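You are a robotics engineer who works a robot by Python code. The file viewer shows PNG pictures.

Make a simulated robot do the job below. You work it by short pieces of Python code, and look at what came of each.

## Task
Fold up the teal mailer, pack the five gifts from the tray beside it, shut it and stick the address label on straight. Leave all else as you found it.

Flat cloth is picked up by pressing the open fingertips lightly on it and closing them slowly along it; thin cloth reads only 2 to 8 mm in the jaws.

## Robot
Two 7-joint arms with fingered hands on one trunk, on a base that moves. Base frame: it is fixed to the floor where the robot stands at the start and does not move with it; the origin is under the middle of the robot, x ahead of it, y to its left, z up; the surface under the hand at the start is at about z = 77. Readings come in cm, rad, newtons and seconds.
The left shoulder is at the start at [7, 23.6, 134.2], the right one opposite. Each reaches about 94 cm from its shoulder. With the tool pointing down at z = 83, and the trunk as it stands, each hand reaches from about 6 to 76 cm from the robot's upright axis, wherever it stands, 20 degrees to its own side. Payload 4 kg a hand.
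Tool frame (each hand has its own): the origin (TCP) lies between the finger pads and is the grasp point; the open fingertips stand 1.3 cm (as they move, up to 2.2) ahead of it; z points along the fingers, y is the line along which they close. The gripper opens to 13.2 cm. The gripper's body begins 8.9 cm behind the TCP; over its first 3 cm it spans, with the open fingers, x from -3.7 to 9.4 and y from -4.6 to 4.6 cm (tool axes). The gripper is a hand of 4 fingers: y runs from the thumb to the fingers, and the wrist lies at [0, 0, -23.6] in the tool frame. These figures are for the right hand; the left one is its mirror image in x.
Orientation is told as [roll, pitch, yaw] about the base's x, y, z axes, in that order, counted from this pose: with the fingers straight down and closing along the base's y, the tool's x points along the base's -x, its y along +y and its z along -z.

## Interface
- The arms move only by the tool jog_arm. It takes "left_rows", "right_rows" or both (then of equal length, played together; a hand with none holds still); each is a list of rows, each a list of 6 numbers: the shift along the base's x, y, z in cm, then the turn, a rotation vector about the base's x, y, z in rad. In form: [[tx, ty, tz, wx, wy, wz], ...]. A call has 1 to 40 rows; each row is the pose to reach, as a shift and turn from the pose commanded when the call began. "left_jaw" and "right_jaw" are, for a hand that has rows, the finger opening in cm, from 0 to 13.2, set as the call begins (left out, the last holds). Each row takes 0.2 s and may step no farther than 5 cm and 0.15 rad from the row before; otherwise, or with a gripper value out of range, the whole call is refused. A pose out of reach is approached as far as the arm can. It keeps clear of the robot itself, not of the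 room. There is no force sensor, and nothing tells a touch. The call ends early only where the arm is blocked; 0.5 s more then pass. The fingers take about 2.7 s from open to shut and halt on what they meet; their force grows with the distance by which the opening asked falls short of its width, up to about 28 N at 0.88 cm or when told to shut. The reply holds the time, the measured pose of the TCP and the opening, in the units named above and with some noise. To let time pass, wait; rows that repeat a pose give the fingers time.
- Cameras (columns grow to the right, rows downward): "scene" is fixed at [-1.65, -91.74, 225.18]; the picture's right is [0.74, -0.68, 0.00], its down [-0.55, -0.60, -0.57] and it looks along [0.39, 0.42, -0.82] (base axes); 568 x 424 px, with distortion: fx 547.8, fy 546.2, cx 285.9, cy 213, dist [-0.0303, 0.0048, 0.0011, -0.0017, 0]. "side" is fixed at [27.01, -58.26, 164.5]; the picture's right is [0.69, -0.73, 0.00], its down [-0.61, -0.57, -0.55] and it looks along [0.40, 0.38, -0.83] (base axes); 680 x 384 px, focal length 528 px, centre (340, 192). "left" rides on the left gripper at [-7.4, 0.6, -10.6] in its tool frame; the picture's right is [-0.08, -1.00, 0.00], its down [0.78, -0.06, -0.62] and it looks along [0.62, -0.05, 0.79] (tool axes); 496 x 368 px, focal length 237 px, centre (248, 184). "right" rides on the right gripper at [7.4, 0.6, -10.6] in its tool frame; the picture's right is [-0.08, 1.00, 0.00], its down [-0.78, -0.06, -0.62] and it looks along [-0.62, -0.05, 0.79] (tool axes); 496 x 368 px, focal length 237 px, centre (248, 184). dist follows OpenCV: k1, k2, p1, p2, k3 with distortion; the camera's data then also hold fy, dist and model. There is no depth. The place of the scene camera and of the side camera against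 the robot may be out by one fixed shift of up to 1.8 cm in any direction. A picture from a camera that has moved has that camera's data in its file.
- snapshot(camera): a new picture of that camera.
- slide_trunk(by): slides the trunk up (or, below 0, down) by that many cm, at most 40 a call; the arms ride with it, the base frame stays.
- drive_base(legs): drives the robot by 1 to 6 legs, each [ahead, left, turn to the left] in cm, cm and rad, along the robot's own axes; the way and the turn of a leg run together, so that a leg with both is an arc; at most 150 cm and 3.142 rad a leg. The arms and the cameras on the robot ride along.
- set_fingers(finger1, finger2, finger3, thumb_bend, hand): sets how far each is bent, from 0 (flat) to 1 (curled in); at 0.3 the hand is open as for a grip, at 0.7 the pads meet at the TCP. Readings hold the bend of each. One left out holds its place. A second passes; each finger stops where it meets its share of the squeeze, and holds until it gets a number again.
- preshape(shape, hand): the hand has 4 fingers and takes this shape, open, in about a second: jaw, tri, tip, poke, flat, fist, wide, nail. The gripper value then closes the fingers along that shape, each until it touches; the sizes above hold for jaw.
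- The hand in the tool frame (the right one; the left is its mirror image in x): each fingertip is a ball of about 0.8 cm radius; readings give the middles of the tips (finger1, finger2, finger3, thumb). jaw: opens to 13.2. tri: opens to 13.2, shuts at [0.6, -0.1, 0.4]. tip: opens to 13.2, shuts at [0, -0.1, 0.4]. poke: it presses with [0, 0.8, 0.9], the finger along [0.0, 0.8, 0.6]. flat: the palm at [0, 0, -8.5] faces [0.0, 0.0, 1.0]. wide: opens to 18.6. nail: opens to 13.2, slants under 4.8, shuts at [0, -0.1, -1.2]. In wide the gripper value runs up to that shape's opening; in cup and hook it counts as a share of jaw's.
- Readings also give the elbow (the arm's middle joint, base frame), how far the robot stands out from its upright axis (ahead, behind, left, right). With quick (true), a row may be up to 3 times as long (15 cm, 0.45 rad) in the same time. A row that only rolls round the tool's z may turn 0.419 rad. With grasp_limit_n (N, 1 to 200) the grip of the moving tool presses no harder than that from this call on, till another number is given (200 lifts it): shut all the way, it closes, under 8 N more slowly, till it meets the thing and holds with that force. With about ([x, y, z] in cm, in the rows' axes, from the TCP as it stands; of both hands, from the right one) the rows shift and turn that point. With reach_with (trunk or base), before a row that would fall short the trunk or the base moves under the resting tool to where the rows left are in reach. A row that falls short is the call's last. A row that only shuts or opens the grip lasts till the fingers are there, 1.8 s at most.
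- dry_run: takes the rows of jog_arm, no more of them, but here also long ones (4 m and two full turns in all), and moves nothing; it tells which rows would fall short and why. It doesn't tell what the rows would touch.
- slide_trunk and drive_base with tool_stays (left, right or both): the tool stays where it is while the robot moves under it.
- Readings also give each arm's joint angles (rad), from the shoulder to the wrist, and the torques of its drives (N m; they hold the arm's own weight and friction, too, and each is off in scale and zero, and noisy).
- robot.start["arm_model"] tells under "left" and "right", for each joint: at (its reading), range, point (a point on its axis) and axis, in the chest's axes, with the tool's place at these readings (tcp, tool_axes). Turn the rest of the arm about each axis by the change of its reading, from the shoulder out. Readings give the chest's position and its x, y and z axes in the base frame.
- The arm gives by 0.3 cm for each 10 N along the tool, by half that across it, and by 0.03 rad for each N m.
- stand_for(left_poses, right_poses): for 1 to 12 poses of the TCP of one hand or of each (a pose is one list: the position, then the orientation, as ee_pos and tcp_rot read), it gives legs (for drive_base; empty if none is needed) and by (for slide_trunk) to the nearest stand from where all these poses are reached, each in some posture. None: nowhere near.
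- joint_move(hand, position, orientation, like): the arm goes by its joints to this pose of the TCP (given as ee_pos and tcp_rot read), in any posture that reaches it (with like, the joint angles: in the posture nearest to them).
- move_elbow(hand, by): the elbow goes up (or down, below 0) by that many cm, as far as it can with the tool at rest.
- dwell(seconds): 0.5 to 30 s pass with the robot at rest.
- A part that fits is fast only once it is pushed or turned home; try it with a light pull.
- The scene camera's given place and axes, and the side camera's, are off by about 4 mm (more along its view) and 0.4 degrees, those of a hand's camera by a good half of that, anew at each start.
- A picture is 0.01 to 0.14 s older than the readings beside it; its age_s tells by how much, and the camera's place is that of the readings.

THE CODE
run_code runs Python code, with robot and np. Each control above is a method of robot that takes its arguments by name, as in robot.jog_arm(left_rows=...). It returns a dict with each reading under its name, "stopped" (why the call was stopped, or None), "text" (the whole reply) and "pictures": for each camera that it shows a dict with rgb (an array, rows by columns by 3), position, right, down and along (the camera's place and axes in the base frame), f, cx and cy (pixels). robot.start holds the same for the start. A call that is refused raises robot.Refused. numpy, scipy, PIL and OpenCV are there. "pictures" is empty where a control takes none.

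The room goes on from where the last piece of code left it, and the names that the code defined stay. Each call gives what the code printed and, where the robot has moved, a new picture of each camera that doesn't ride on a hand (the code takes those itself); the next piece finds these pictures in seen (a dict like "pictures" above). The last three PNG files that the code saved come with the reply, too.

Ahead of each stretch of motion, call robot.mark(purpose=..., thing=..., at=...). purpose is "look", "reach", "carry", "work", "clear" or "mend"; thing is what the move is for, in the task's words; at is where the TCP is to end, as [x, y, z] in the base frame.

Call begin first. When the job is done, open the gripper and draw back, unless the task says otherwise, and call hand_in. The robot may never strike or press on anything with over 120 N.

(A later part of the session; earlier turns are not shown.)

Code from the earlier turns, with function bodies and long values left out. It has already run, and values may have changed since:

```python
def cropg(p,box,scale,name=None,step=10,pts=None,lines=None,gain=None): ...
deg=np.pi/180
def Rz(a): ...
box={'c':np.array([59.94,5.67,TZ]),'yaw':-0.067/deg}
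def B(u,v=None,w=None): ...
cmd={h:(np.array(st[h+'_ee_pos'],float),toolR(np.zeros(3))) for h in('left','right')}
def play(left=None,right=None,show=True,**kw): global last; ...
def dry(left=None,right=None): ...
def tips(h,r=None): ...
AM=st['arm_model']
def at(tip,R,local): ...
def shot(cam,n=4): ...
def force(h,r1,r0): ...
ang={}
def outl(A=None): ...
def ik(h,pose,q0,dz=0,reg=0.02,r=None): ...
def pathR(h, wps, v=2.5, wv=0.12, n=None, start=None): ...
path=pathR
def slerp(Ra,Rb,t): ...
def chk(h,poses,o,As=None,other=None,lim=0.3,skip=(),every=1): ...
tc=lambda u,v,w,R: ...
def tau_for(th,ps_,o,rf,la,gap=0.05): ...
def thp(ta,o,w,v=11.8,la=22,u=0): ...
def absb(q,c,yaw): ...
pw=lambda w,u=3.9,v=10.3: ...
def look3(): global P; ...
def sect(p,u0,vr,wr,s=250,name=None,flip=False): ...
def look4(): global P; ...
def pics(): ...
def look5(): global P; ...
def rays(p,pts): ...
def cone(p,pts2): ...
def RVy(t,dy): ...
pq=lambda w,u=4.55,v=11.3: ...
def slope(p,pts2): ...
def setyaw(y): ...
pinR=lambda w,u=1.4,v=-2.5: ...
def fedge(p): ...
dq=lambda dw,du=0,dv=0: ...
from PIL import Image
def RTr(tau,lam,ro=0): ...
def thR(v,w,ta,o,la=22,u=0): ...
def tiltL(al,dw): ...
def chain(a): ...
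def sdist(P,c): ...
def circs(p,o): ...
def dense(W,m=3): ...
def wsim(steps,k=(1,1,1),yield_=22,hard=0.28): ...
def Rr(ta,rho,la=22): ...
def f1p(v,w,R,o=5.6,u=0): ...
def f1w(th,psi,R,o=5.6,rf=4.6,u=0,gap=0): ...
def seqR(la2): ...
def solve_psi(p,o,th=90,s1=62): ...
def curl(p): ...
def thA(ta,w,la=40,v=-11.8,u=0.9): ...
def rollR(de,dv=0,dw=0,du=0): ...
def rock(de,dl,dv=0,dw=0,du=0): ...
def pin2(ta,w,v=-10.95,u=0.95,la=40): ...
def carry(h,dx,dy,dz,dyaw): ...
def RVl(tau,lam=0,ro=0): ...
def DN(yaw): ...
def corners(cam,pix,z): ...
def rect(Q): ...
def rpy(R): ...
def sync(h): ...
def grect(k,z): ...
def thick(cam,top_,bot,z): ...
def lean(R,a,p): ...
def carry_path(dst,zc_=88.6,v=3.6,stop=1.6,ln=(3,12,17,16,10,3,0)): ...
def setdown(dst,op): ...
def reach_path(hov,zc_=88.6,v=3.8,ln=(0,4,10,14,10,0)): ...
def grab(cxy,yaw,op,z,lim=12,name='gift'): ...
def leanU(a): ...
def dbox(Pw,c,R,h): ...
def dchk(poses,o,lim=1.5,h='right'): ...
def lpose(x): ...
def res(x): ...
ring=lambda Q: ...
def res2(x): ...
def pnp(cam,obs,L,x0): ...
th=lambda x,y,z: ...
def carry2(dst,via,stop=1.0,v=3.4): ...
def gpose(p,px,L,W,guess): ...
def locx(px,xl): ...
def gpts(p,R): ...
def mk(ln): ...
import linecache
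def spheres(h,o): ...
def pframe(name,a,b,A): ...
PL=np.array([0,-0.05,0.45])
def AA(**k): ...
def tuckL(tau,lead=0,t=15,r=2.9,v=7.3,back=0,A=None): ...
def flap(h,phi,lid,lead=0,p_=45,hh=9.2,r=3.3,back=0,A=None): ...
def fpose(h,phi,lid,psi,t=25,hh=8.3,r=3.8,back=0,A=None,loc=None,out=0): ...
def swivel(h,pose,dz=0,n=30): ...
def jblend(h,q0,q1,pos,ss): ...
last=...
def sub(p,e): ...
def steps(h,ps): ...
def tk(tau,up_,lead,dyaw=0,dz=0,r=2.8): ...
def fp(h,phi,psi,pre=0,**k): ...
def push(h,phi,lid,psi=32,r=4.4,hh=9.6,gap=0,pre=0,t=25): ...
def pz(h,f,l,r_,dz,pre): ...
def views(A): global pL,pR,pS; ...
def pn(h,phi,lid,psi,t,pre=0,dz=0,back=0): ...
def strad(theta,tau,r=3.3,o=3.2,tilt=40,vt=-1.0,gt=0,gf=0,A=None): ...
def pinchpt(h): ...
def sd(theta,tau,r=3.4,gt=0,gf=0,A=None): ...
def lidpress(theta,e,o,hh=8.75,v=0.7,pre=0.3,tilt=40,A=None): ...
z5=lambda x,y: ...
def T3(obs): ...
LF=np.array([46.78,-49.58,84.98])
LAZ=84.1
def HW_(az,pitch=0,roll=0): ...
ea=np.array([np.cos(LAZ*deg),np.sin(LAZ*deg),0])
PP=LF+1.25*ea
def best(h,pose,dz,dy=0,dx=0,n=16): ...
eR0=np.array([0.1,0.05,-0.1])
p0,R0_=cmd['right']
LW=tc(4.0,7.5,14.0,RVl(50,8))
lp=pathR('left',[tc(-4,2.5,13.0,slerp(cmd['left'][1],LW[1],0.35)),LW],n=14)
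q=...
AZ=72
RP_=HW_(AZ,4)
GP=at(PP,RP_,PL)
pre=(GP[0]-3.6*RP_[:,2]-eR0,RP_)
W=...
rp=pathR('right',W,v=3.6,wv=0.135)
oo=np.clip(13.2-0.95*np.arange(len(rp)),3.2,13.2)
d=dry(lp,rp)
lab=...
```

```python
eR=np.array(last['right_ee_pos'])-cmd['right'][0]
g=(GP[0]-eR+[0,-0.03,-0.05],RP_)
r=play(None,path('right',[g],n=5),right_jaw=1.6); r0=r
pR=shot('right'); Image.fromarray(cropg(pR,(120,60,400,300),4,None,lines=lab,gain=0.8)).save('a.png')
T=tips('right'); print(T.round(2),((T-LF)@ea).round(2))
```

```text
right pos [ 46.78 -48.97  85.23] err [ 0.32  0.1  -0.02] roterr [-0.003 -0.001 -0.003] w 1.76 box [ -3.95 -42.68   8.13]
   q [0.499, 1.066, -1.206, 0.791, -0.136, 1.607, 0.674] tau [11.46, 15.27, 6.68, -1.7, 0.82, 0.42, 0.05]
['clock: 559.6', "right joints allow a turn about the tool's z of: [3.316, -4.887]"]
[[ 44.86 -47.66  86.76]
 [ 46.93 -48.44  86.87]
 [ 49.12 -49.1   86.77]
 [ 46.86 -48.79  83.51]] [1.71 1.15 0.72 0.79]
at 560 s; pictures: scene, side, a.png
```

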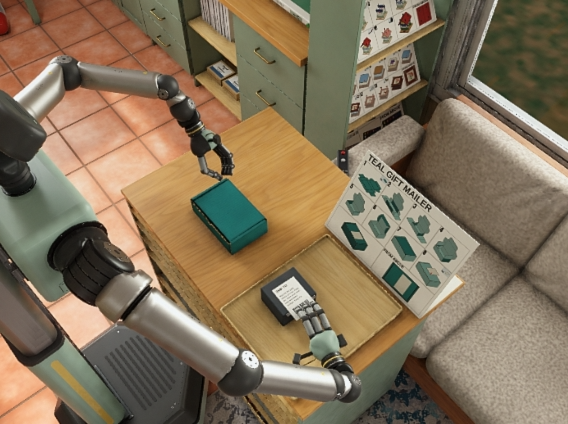

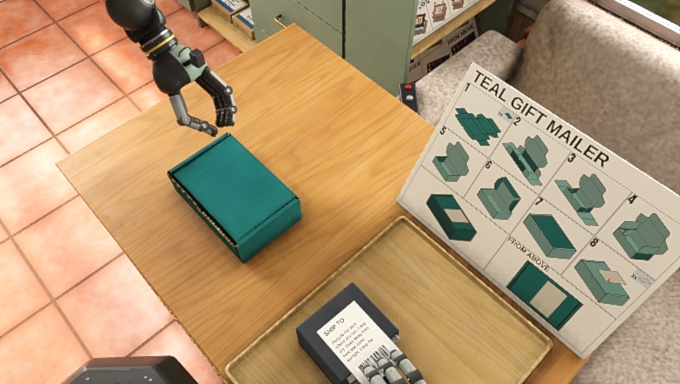

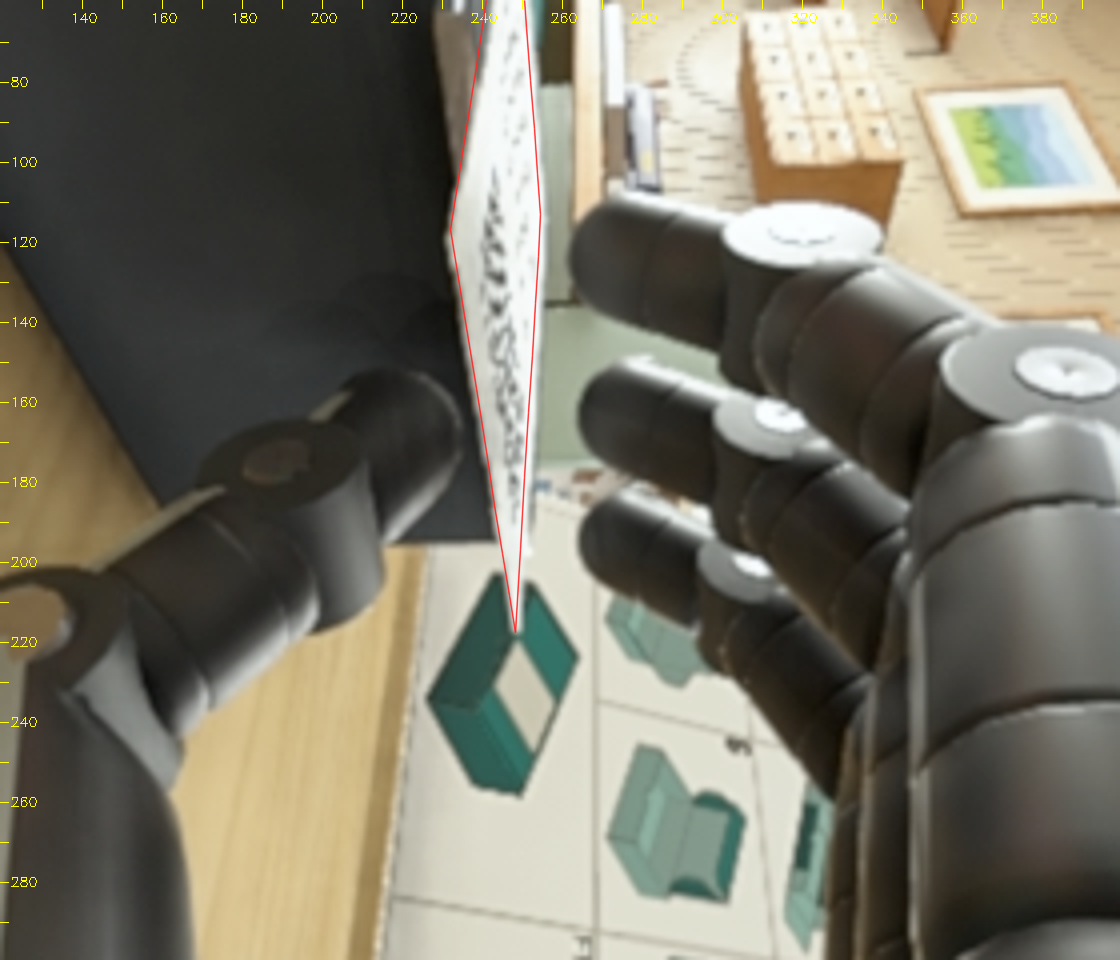

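```python
g=(cmd['right'][0]+0.3*ea+[0,0,-0.2],RP_)
r=play(None,[g],show=False); r0=r
r=play(None,[g],right_jaw=0,grasp_limit_n=15); print(r['right_width'],r['right_fingertips'],force('right',r,r0).round(1))
T=tips('right'); print(T.round(2),((T-LF)@ea).round(2))
pR=shot('right'); Image.fromarray(cropg(pR,(120,0,400,260),4,None,lines=lab,gain=0.8)).save('a.png')
pS=shot('side'); cropg(pS,(285,275,440,384),7,'b.png',gain=0.8,lines=lab);
```

```text
right pos [ 46.7  -48.6   85.09] err [0.21 0.17 0.04] roterr [-0.001 -0.002 -0.003] w 0.0 box [ -4.06 -42.31   7.99]
   q [0.497, 1.063, -1.204, 0.794, -0.136, 1.604, 0.672] tau [10.05, 15.32, 6.42, -2.03, 0.75, -0.3, 0.03]
['clock: 562.1', "right joints allow a turn about the tool's z of: [3.316, -4.887]"]
0.0 [[2.24, 0.54, 0.49], [0.0, 0.52, 0.49], [-2.35, 0.68, 0.57], [0.04, -0.73, 0.33]] [-0.7  1.   3.2]
[[ 44.73 -47.4   85.59]
 [ 46.86 -48.1   85.57]
 [ 49.12 -48.75  85.73]
 [ 46.75 -48.32  84.34]] [1.96 1.48 1.07 1.25]
at 562 s; pictures: scene, side, a.png, b.png
```

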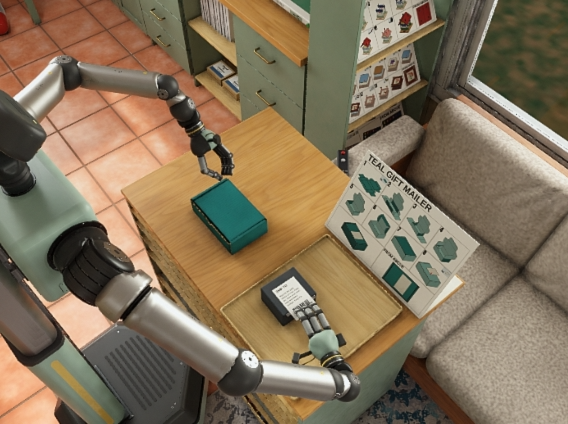

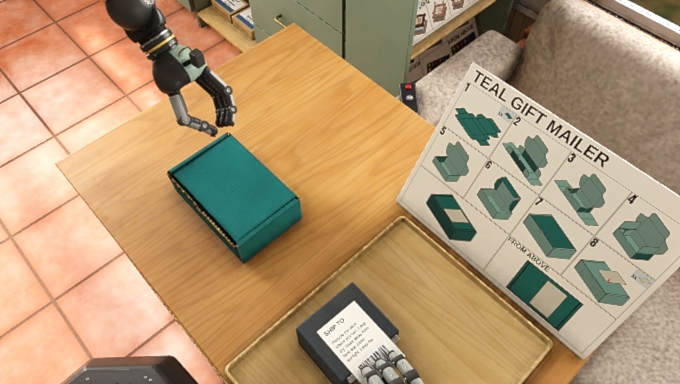

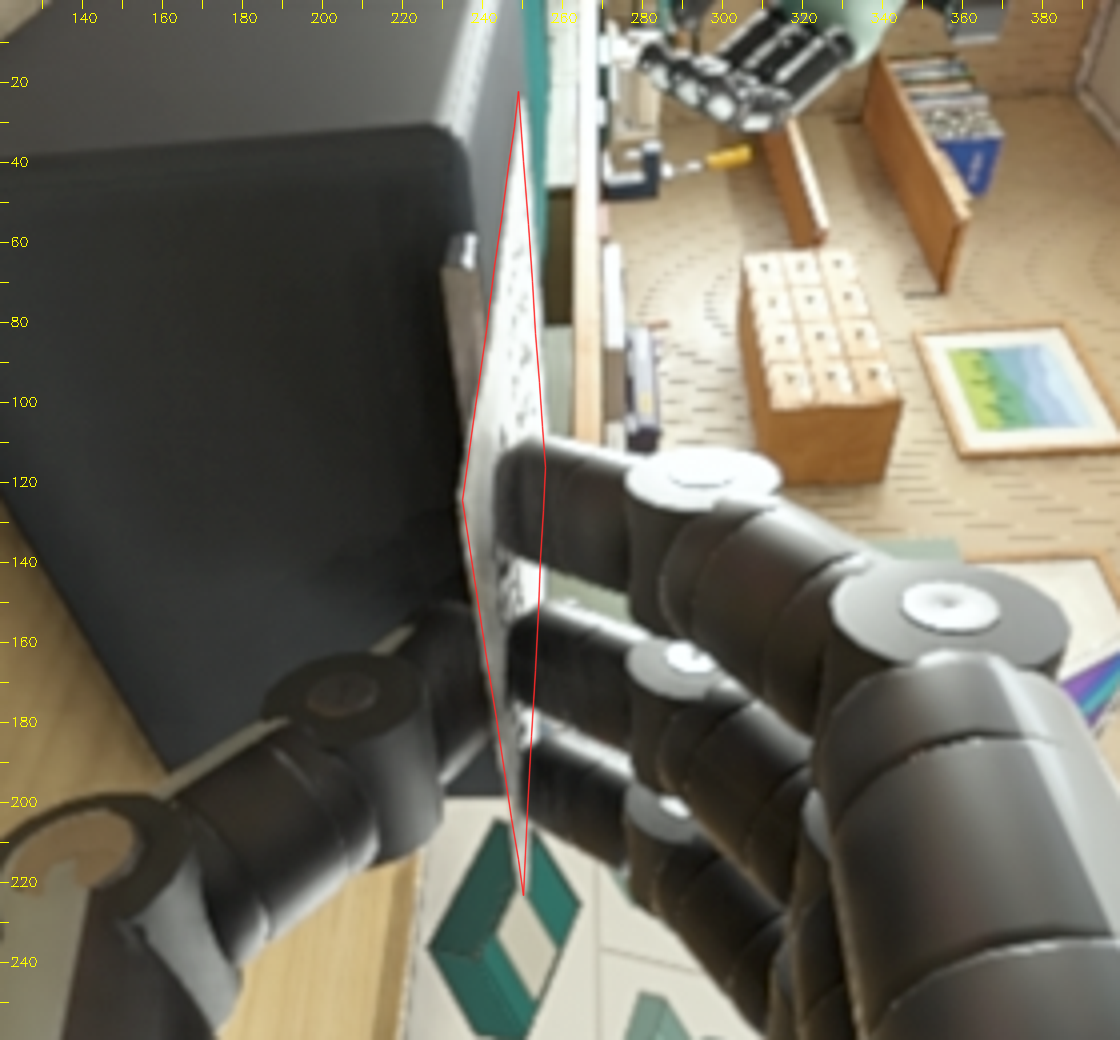

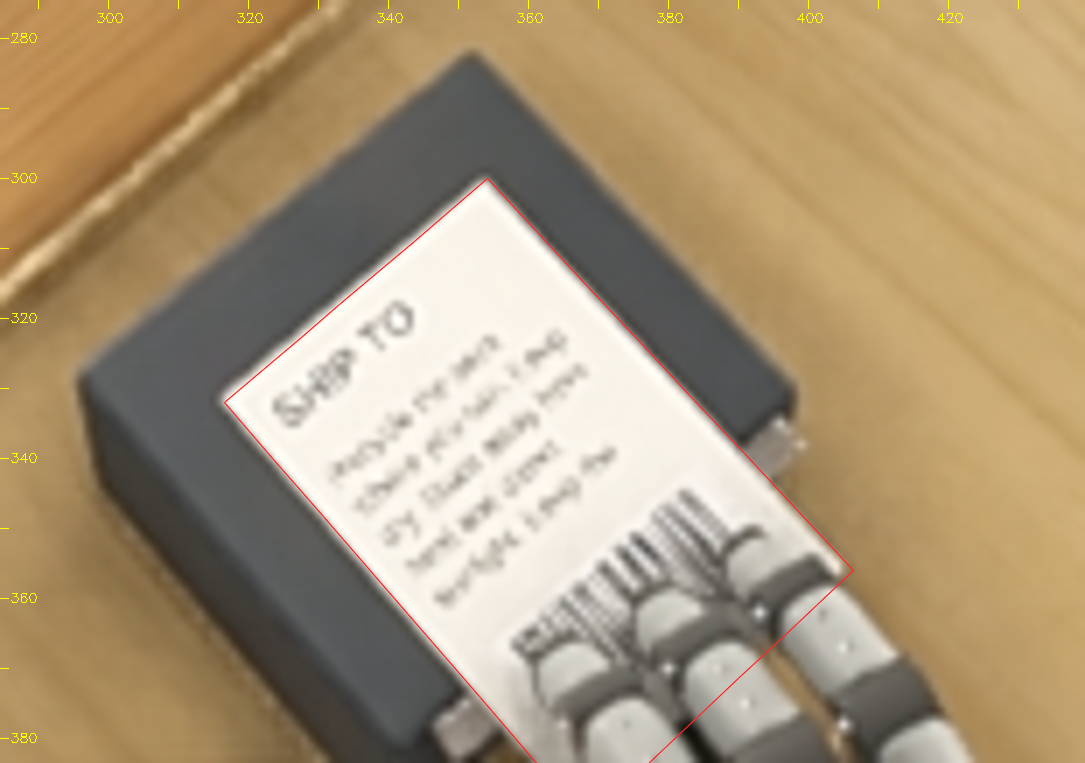

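```python
robot.mark(purpose='carry',thing="address label, off its dispenser onto the lid",at=[49.2,-8.4,87.0])
p0,R0_=cmd['right']; r0=last
r=play(None,path('right',[(p0-1.1*ea+[0,0,1.0],R0_)],n=4)); print(r['right_width'],r['right_fingertips'],force('right',r,r0).round(1))
pR=shot('right'); Image.fromarray(cropg(pR,(120,0,400,260),4,None,lines=lab,gain=0.8)).save('a.png')
pS=shot('side'); cropg(pS,(285,275,440,384),7,'b.png',gain=0.8,lines=lab);
```

```text
right pos [ 46.57 -49.71  86.01] err [ 0.19  0.15 -0.04] roterr [-0.001 -0.002 -0.003] w 0.0 box [ -4.11 -43.43   8.91]
   q [0.503, 1.084, -1.201, 0.794, -0.141, 1.621, 0.679] tau [9.47, 16.04, 6.47, -2.16, 0.77, 0.02, -0.04]
['clock: 563.4', "right joints allow a turn about the tool's z of: [3.316, -4.887]"]
0.0 [[2.27, 0.3, 0.42], [0.0, 0.52, 0.49], [-2.33, 0.21, 0.34], [-0.03, -0.75, 0.15]] [ 1.6  0.7 -0.8]
at 563 s; pictures: scene, side, a.png, b.png
```

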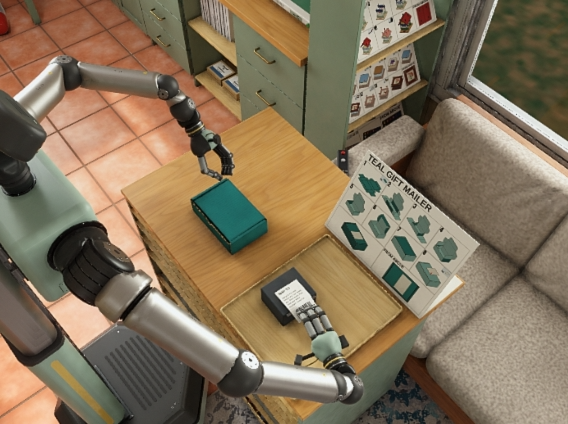

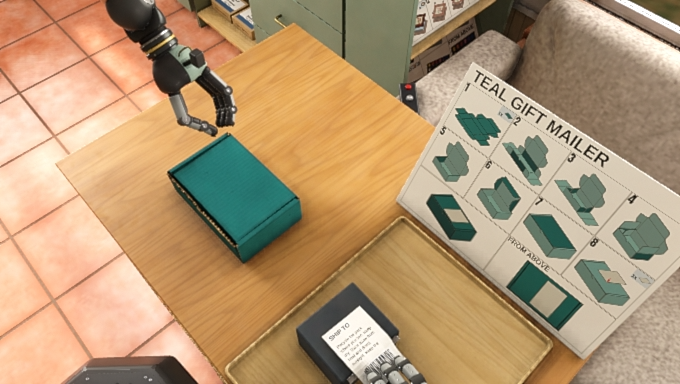

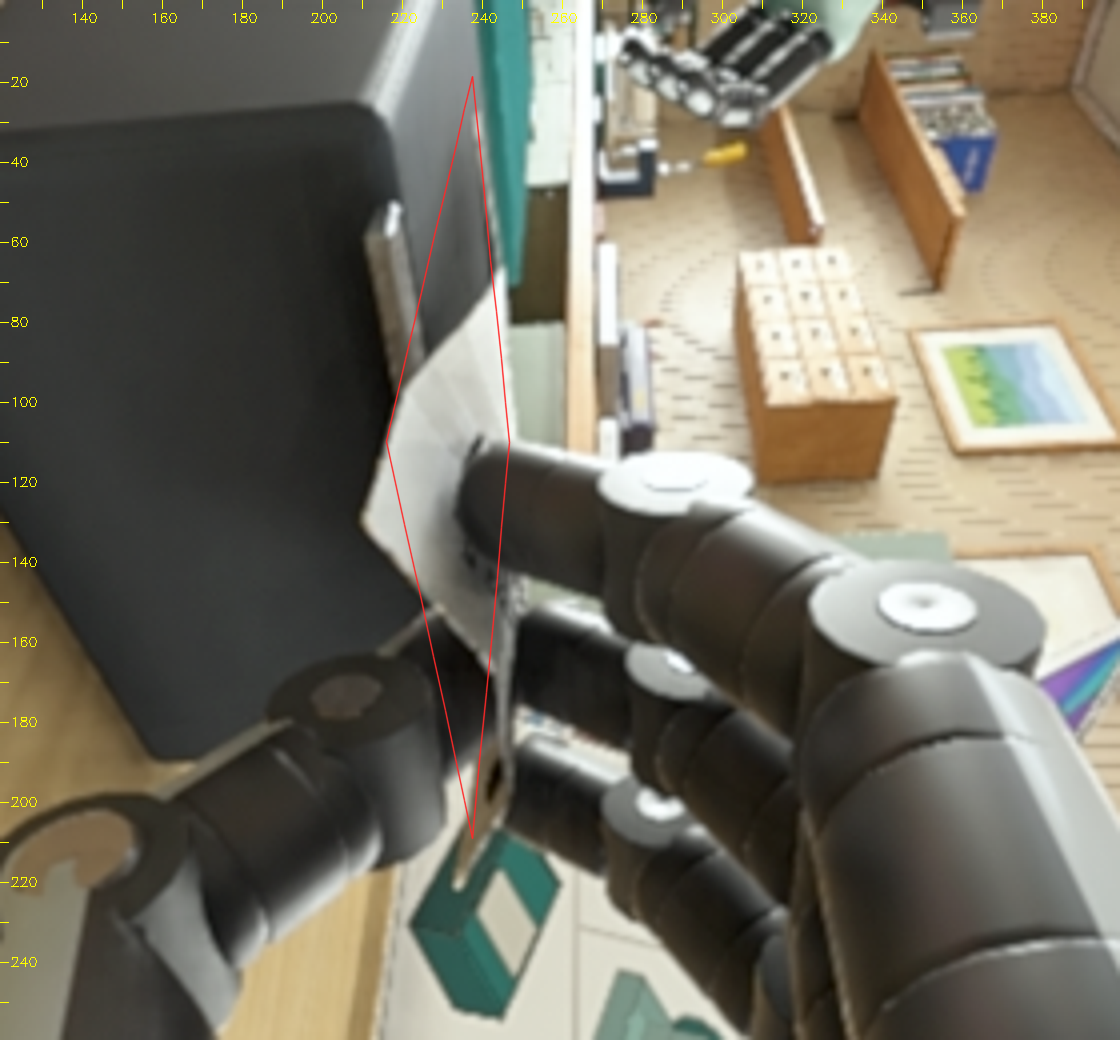

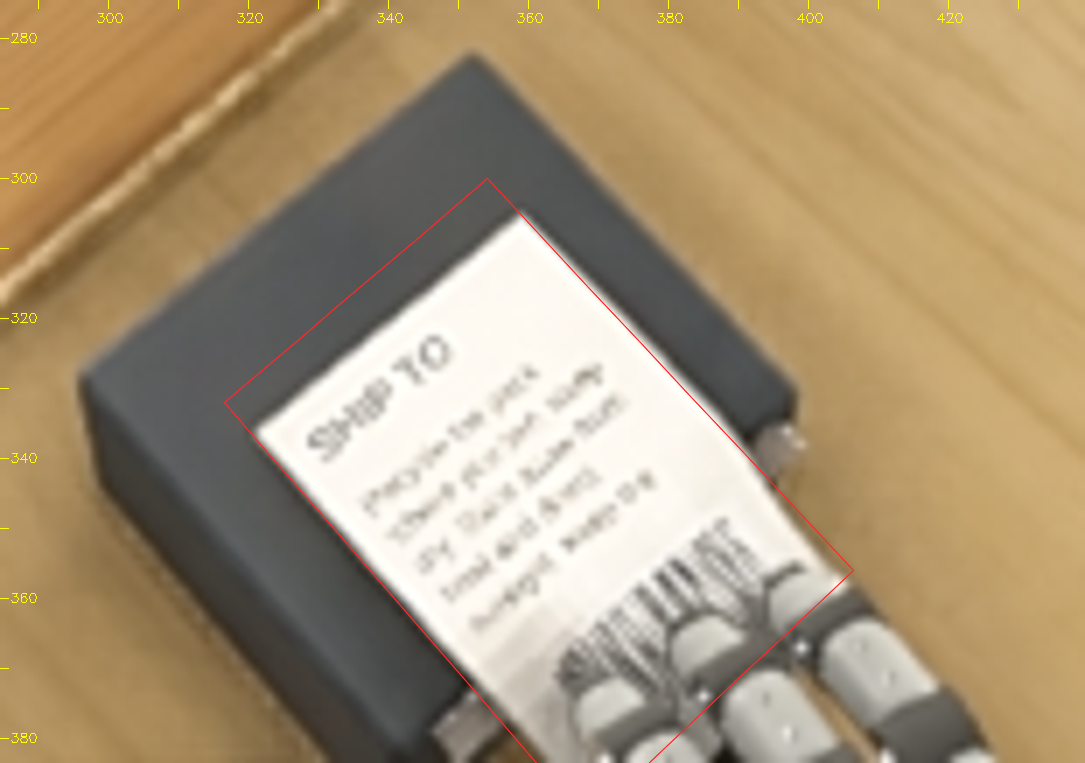

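```python
p0,R0_=cmd['right']
r=play(None,pathR('right',[(p0+[0,-0.3,3.0],R0_),(p0+[0.3,0.5,7.0],HW_(66,3))],n=6)); print(r['right_width'],r['right_fingertips'])
pR=shot('right'); Image.fromarray(pR['rgb']).resize((992,736),Image.BICUBIC).save('a.png')
pS=shot('side'); cropg(pS,(285,265,440,384),7,'b.png',gain=0.9)
pC=shot('scene'); cropg(pC,(250,245,350,345),9,'c.png');
```

```text
right pos [ 46.89 -49.12  92.91] err [ 0.21  0.24 -0.14] roterr [-0.003 -0.001  0.003] w 0.0 box [ -3.83 -42.82  15.81]
   q [0.094, 1.264, -0.649, 1.185, -0.216, 1.396, 0.738] tau [8.49, 18.55, 9.28, -0.3, 1.09, 0.45, 0.05]
['clock: 565.1', "right joints allow a turn about the tool's z of: [3.142, -5.061]"]
0.0 [[2.27, -0.42, 0.12], [0.0, 0.66, 0.63], [-2.32, -0.2, 0.22], [0.01, -0.56, 0.09]]
at 565 s; pictures: scene, side, a.png, b.png, c.png
```

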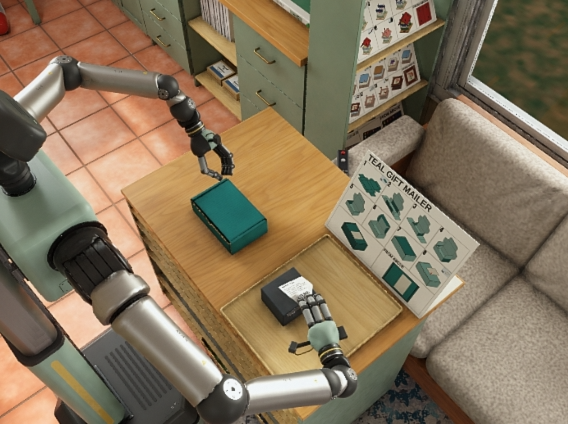

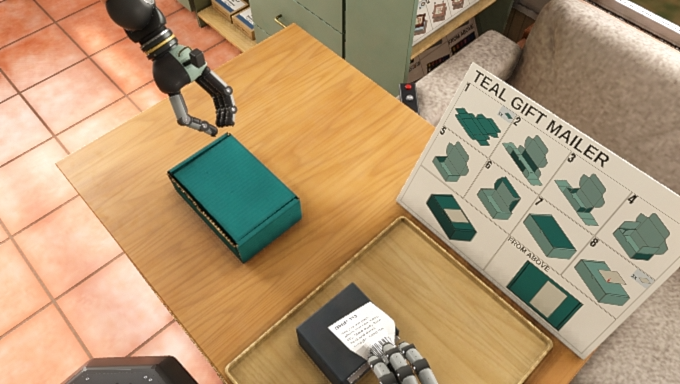

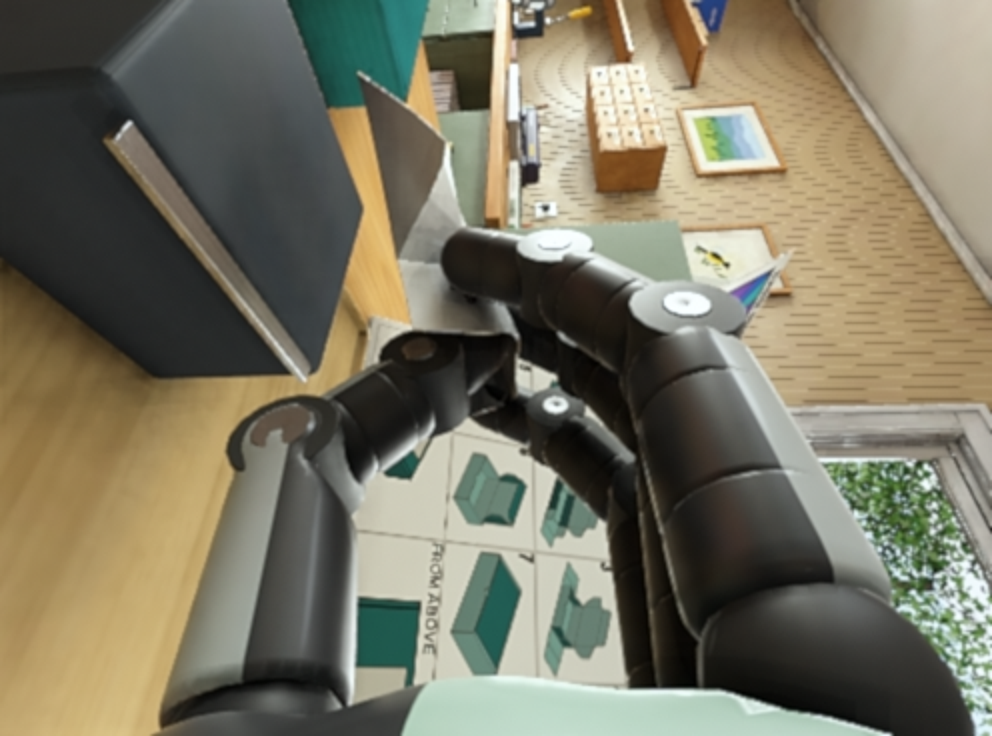

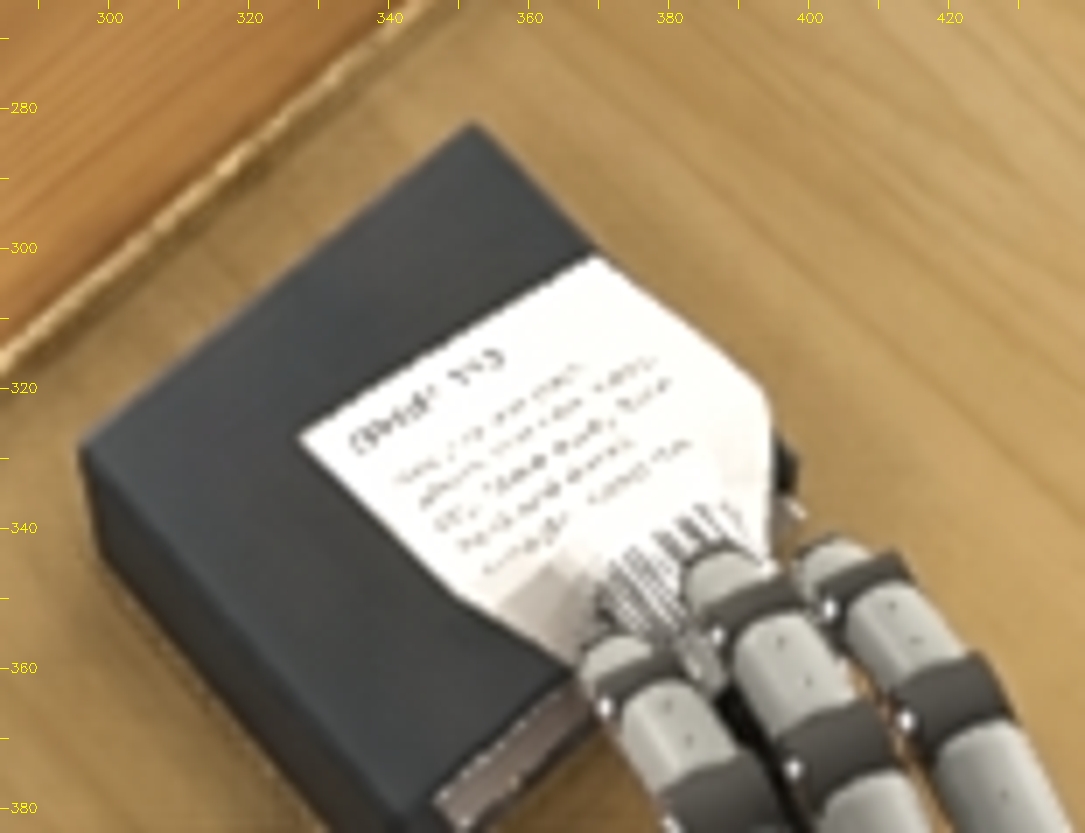

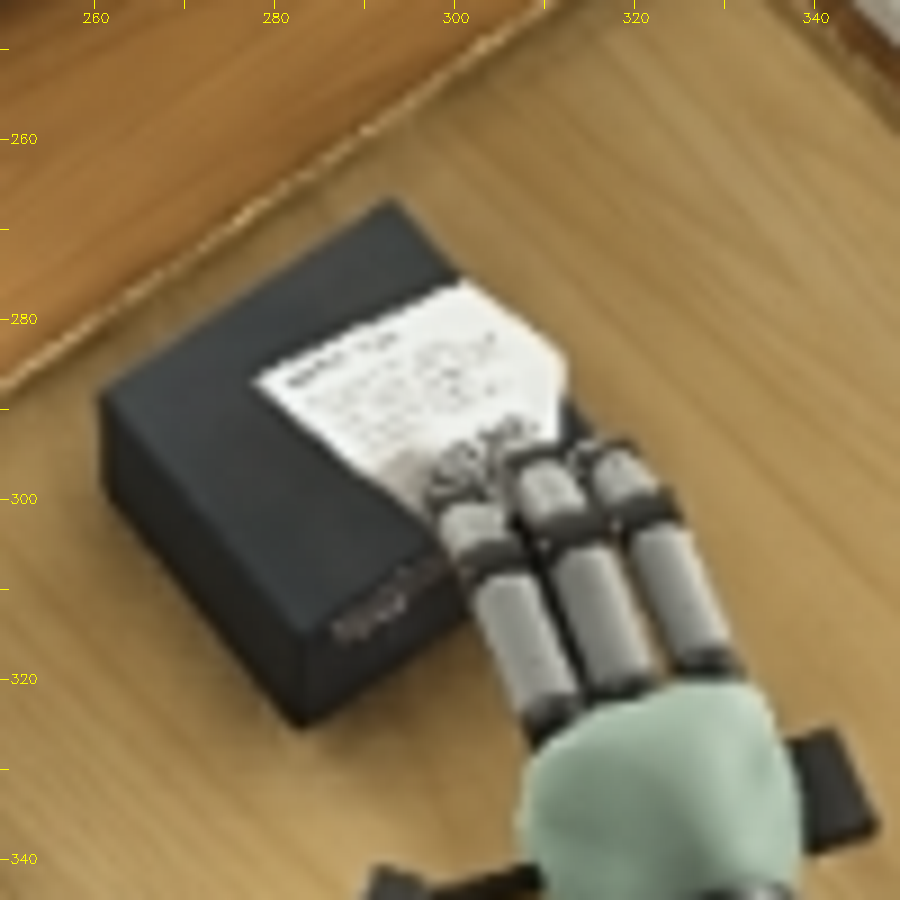

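```python
print(last['right_bend'],last['right_fingertips']); print(r0['right_bend'],r0['right_fingertips']); print(last['left_bend'],last['left_fingertips'])
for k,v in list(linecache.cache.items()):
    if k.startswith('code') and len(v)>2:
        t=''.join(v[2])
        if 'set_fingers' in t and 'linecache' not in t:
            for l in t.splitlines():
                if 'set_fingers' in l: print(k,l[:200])
```

```text
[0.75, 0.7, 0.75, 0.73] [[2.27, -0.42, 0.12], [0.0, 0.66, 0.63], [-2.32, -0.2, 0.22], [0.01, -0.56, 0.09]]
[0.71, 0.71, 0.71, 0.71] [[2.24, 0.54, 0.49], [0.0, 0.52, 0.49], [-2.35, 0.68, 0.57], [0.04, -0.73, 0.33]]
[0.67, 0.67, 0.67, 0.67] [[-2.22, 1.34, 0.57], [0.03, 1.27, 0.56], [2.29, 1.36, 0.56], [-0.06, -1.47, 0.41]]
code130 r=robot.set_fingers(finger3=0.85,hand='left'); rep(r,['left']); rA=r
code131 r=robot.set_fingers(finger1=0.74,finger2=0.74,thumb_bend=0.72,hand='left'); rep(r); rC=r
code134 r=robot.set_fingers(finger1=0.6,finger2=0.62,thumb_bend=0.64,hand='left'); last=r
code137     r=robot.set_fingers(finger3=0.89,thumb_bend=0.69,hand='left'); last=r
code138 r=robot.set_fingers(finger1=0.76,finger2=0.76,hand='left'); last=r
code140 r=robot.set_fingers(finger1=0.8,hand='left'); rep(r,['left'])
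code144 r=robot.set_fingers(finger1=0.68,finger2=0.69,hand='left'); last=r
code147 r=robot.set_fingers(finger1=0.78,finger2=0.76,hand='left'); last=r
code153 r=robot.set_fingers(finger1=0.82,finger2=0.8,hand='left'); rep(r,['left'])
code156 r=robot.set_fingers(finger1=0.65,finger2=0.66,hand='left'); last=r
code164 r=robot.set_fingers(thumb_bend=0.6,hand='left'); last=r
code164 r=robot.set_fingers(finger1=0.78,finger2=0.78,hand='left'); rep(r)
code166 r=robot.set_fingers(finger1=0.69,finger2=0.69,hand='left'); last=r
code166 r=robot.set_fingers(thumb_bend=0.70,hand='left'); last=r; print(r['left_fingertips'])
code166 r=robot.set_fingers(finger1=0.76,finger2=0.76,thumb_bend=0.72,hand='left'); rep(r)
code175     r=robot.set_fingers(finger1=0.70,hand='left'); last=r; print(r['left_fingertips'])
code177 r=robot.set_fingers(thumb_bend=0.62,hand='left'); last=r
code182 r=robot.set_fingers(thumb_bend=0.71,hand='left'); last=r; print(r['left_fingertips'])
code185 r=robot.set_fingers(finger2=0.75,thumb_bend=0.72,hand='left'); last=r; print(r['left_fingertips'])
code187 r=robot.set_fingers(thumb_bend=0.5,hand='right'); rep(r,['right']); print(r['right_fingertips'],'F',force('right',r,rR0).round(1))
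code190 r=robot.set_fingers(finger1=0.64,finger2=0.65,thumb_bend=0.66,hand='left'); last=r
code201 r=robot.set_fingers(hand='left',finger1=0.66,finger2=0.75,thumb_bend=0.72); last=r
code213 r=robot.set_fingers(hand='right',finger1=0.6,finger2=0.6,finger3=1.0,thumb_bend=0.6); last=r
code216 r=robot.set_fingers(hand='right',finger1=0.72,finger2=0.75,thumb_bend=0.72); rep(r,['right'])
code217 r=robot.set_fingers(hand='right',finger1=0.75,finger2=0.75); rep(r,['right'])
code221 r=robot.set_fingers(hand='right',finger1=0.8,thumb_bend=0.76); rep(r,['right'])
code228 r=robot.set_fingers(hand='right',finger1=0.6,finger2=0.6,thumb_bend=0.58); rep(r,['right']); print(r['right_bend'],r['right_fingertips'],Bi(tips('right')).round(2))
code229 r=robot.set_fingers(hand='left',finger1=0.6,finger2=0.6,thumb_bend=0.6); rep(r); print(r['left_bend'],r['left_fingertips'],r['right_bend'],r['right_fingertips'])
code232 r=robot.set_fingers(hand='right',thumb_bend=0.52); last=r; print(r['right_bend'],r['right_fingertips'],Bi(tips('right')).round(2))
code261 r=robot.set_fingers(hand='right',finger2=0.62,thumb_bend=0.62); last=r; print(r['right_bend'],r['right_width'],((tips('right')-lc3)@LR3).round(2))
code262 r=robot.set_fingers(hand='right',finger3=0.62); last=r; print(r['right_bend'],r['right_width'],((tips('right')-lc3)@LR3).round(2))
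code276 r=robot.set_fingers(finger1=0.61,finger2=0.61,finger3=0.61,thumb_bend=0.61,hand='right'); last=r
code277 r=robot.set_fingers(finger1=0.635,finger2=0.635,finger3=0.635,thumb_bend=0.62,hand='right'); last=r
at 565 s; pictures: none, as the robot has not moved
```

```python
r=robot.set_fingers(hand='right',finger1=0.665,finger2=0.735,finger3=0.665); last=r; print(r['right_bend'],r['right_fingertips'])
pR=shot('right'); Image.fromarray(pR['rgb']).resize((992,736),Image.BICUBIC).save('a.png')
pS=shot('side'); cropg(pS,(285,265,440,384),7,'b.png',gain=0.9)
pC=shot('scene'); cropg(pC,(250,245,350,345),9,'c.png');
```

```text
[0.7, 0.68, 0.7, 0.74] [[2.27, 0.96, 0.43], [0.04, 1.17, 0.64], [-2.3, 0.9, 0.35], [0.05, -0.23, -0.01]]
at 566 s; pictures: scene, side, a.png, b.png, c.png
```

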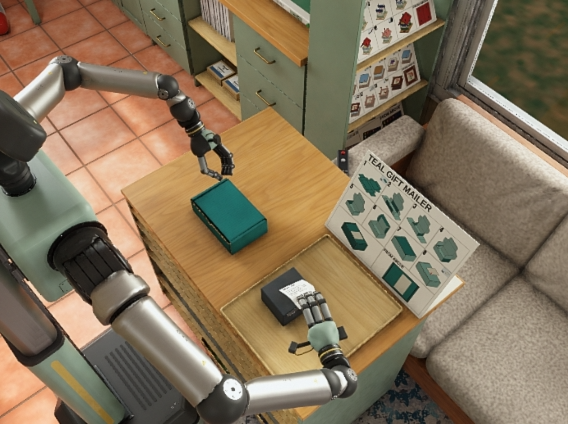

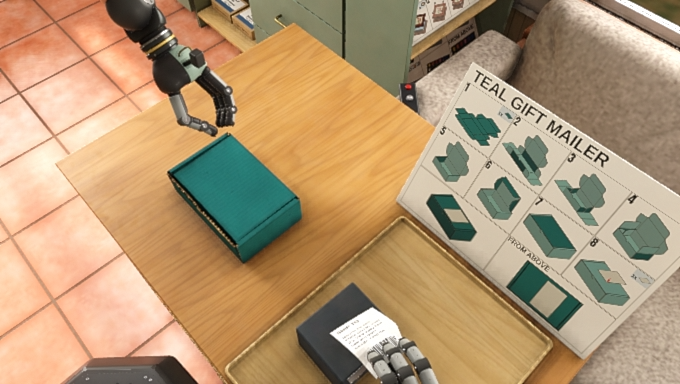

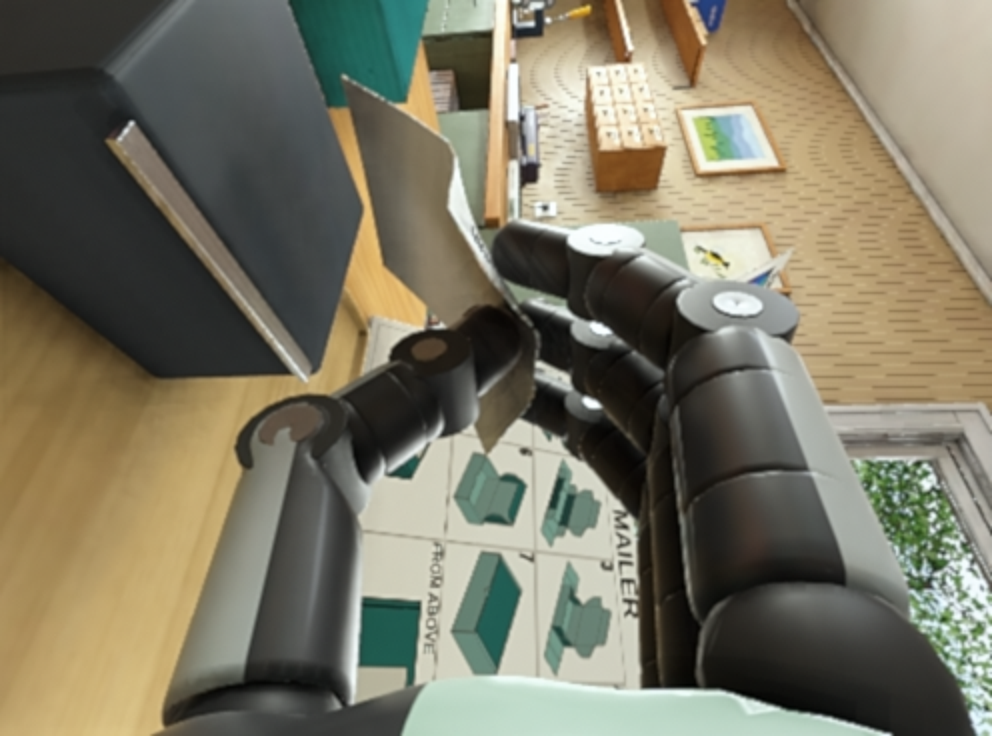

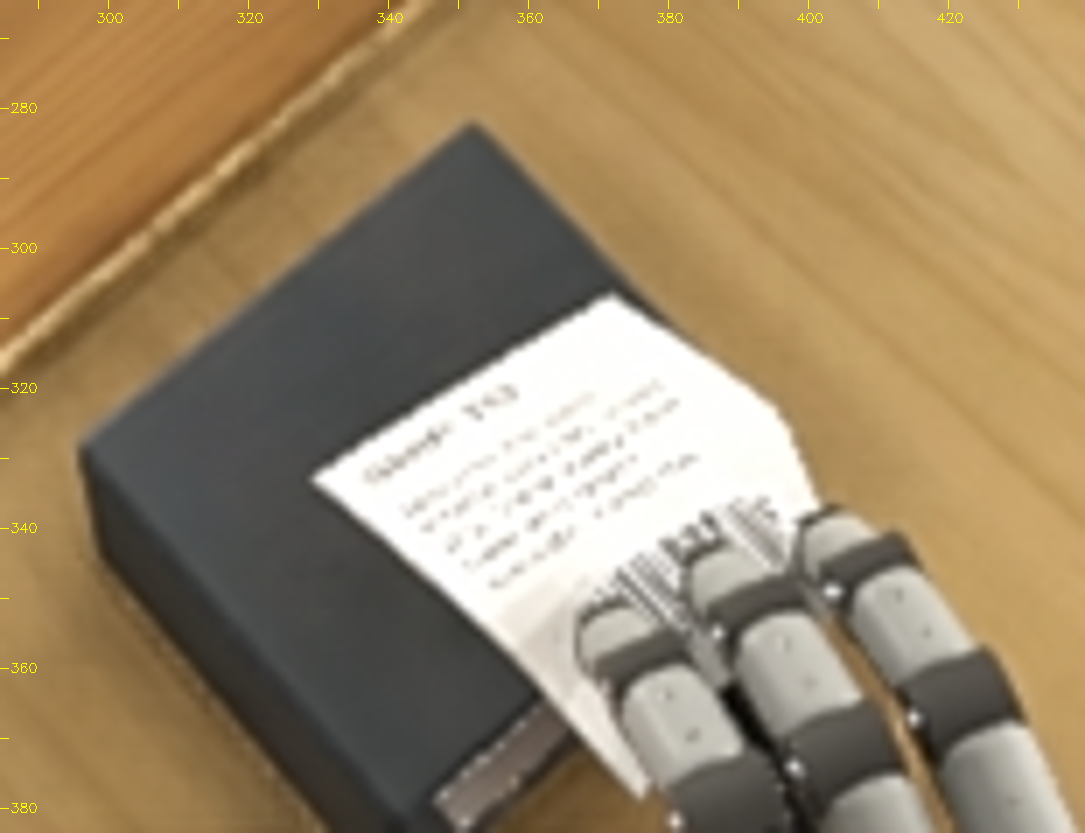

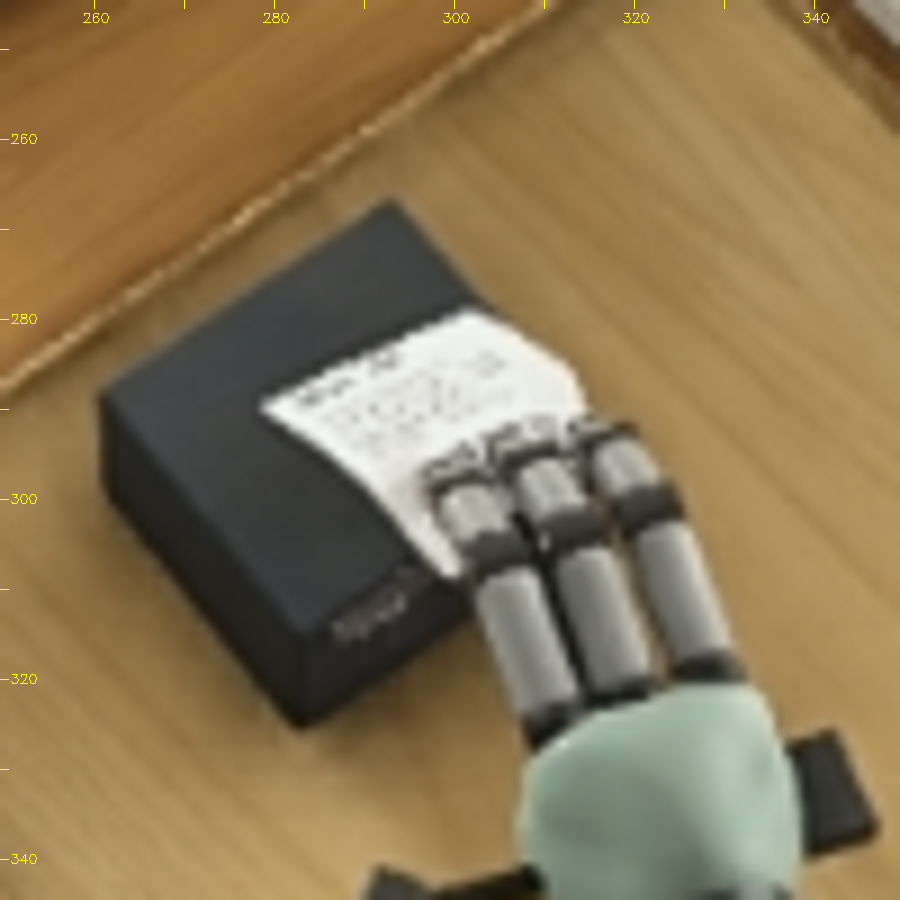

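```python
import inspect
print(PL, box)
views(None)
```

```text
[ 0.   -0.05  0.45] {'c': array([53.475, -6.636, 77.1  ]), 'yaw': -3.6948566128593523}
at 566 s; pictures: a.png, b.png, c.png
```

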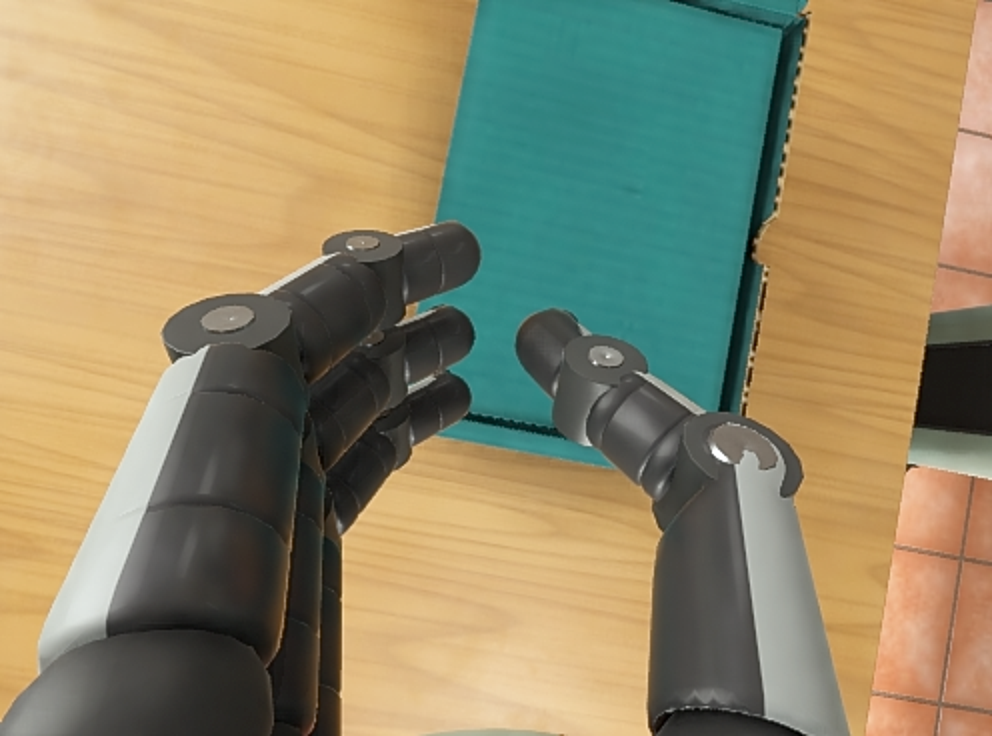

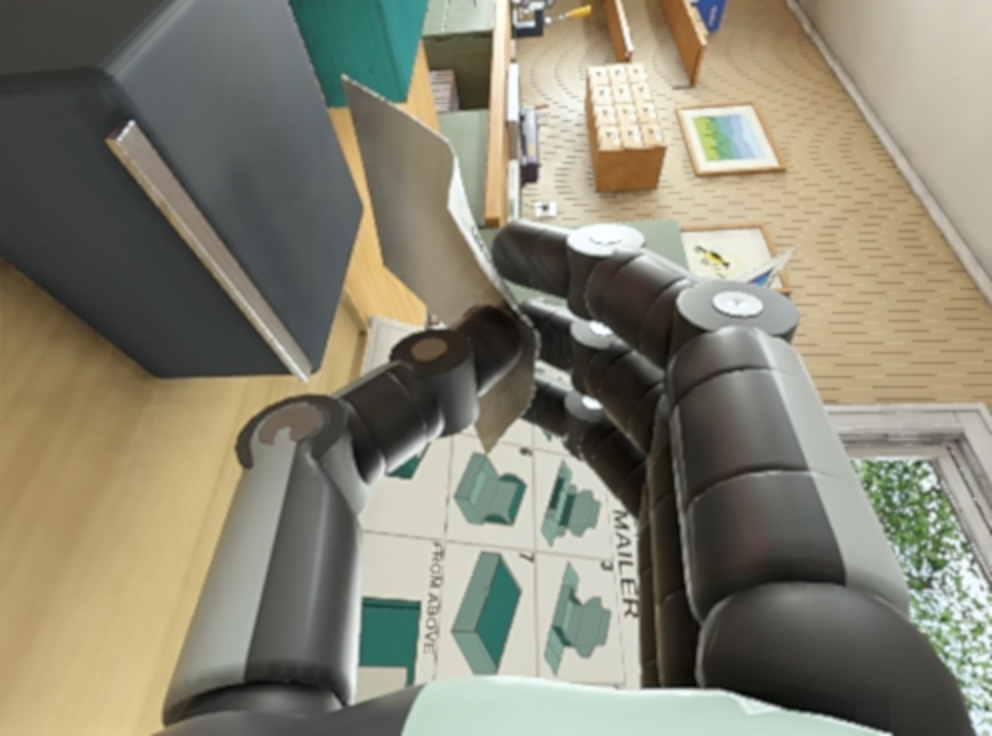

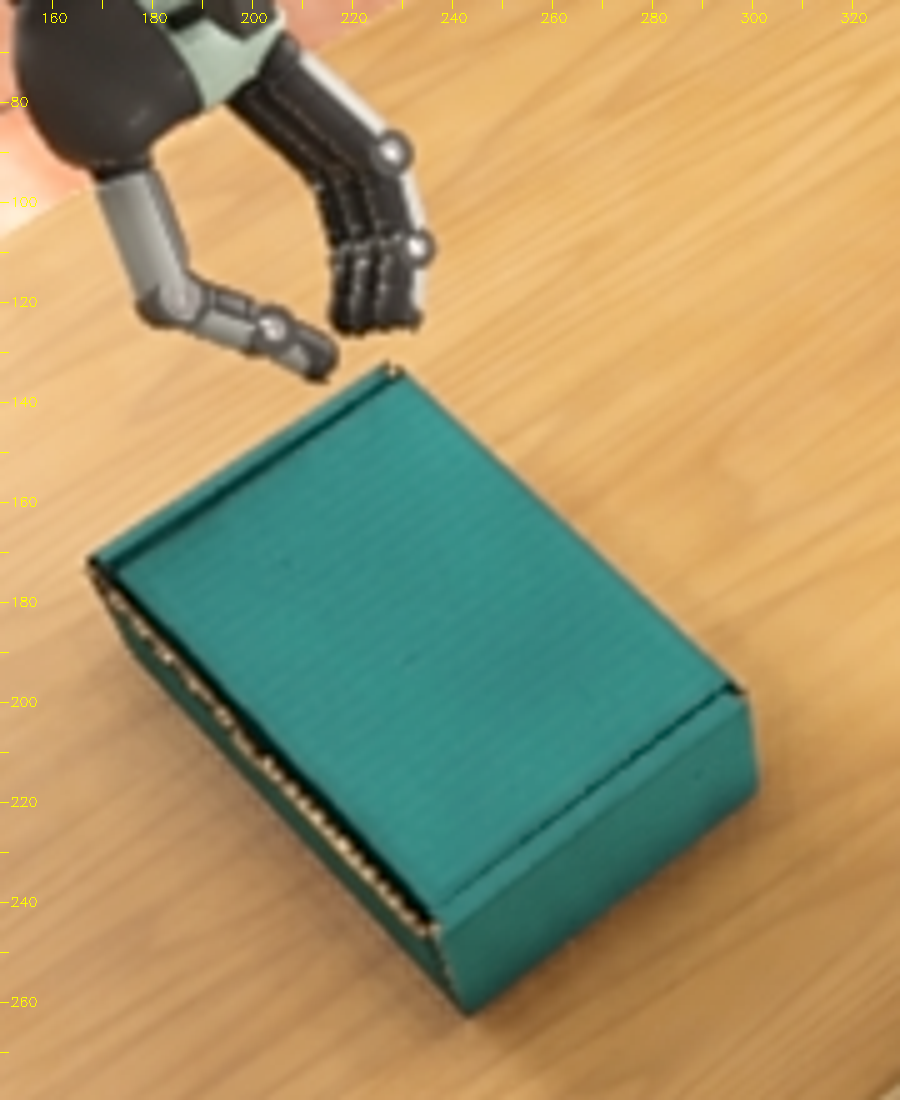

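```python
pC=shot('scene')
cropg(pS,(150,20,680,384),2,'a.png',step=20)
cropg(pC,(0,0,568,424),2,'b.png',step=20)
print(last['text'])
```

```text
clock: 566.0
left_ee_pos: [57.81, 0.78, 91.23]
left_tcp_rot: [-0.002, -0.699, -1.501]
left_width: 0.91
left_shape: jaw
left_bend: [0.67, 0.67, 0.67, 0.67]
left_fingertips: [[-2.22, 1.34, 0.57], [0.03, 1.27, 0.56], [2.29, 1.36, 0.56], [-0.06, -1.47, 0.41]]
left_joint angles: [1.356, 0.714, -1.59, 1.578, -0.864, 0.25, 2.519]
left_joint torques: [21.65, 1.52, 9.39, 0.13, 1.37, 0.35, 0.07]
left_elbow: [34.55, 37.04, 121.19]
right_ee_pos: [46.86, -49.14, 92.88]
right_tcp_rot: [1.518, -0.002, -0.42]
right_width: 1.07
right_shape: fingers
right_bend: [0.7, 0.68, 0.7, 0.74]
right_fingertips: [[2.27, 0.96, 0.43], [0.04, 1.17, 0.64], [-2.3, 0.9, 0.35], [0.05, -0.23, -0.01]]
right_joint angles: [0.094, 1.262, -0.649, 1.182, -0.215, 1.398, 0.738]
right_joint torques: [8.74, 18.75, 9.17, -0.11, 0.99, 0.38, 0.01]
right_elbow: [10.38, -63.11, 115.16]
trunk travel left (down, up): [-75.3, 18.7]
robot x, y, heading: [-0.05, -6.93, -0.0]
stands out: [63.3, 28.8, 53.1, 69.6]
chest position: [0.42, -4.77, 127.4]
chest axes: [[1.0, -0.0024, -0.0033], [0.0023, 0.9998, -0.0172], [0.0033, 0.0172, 0.9998]]
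at 566 s; pictures: a.png, b.png
```

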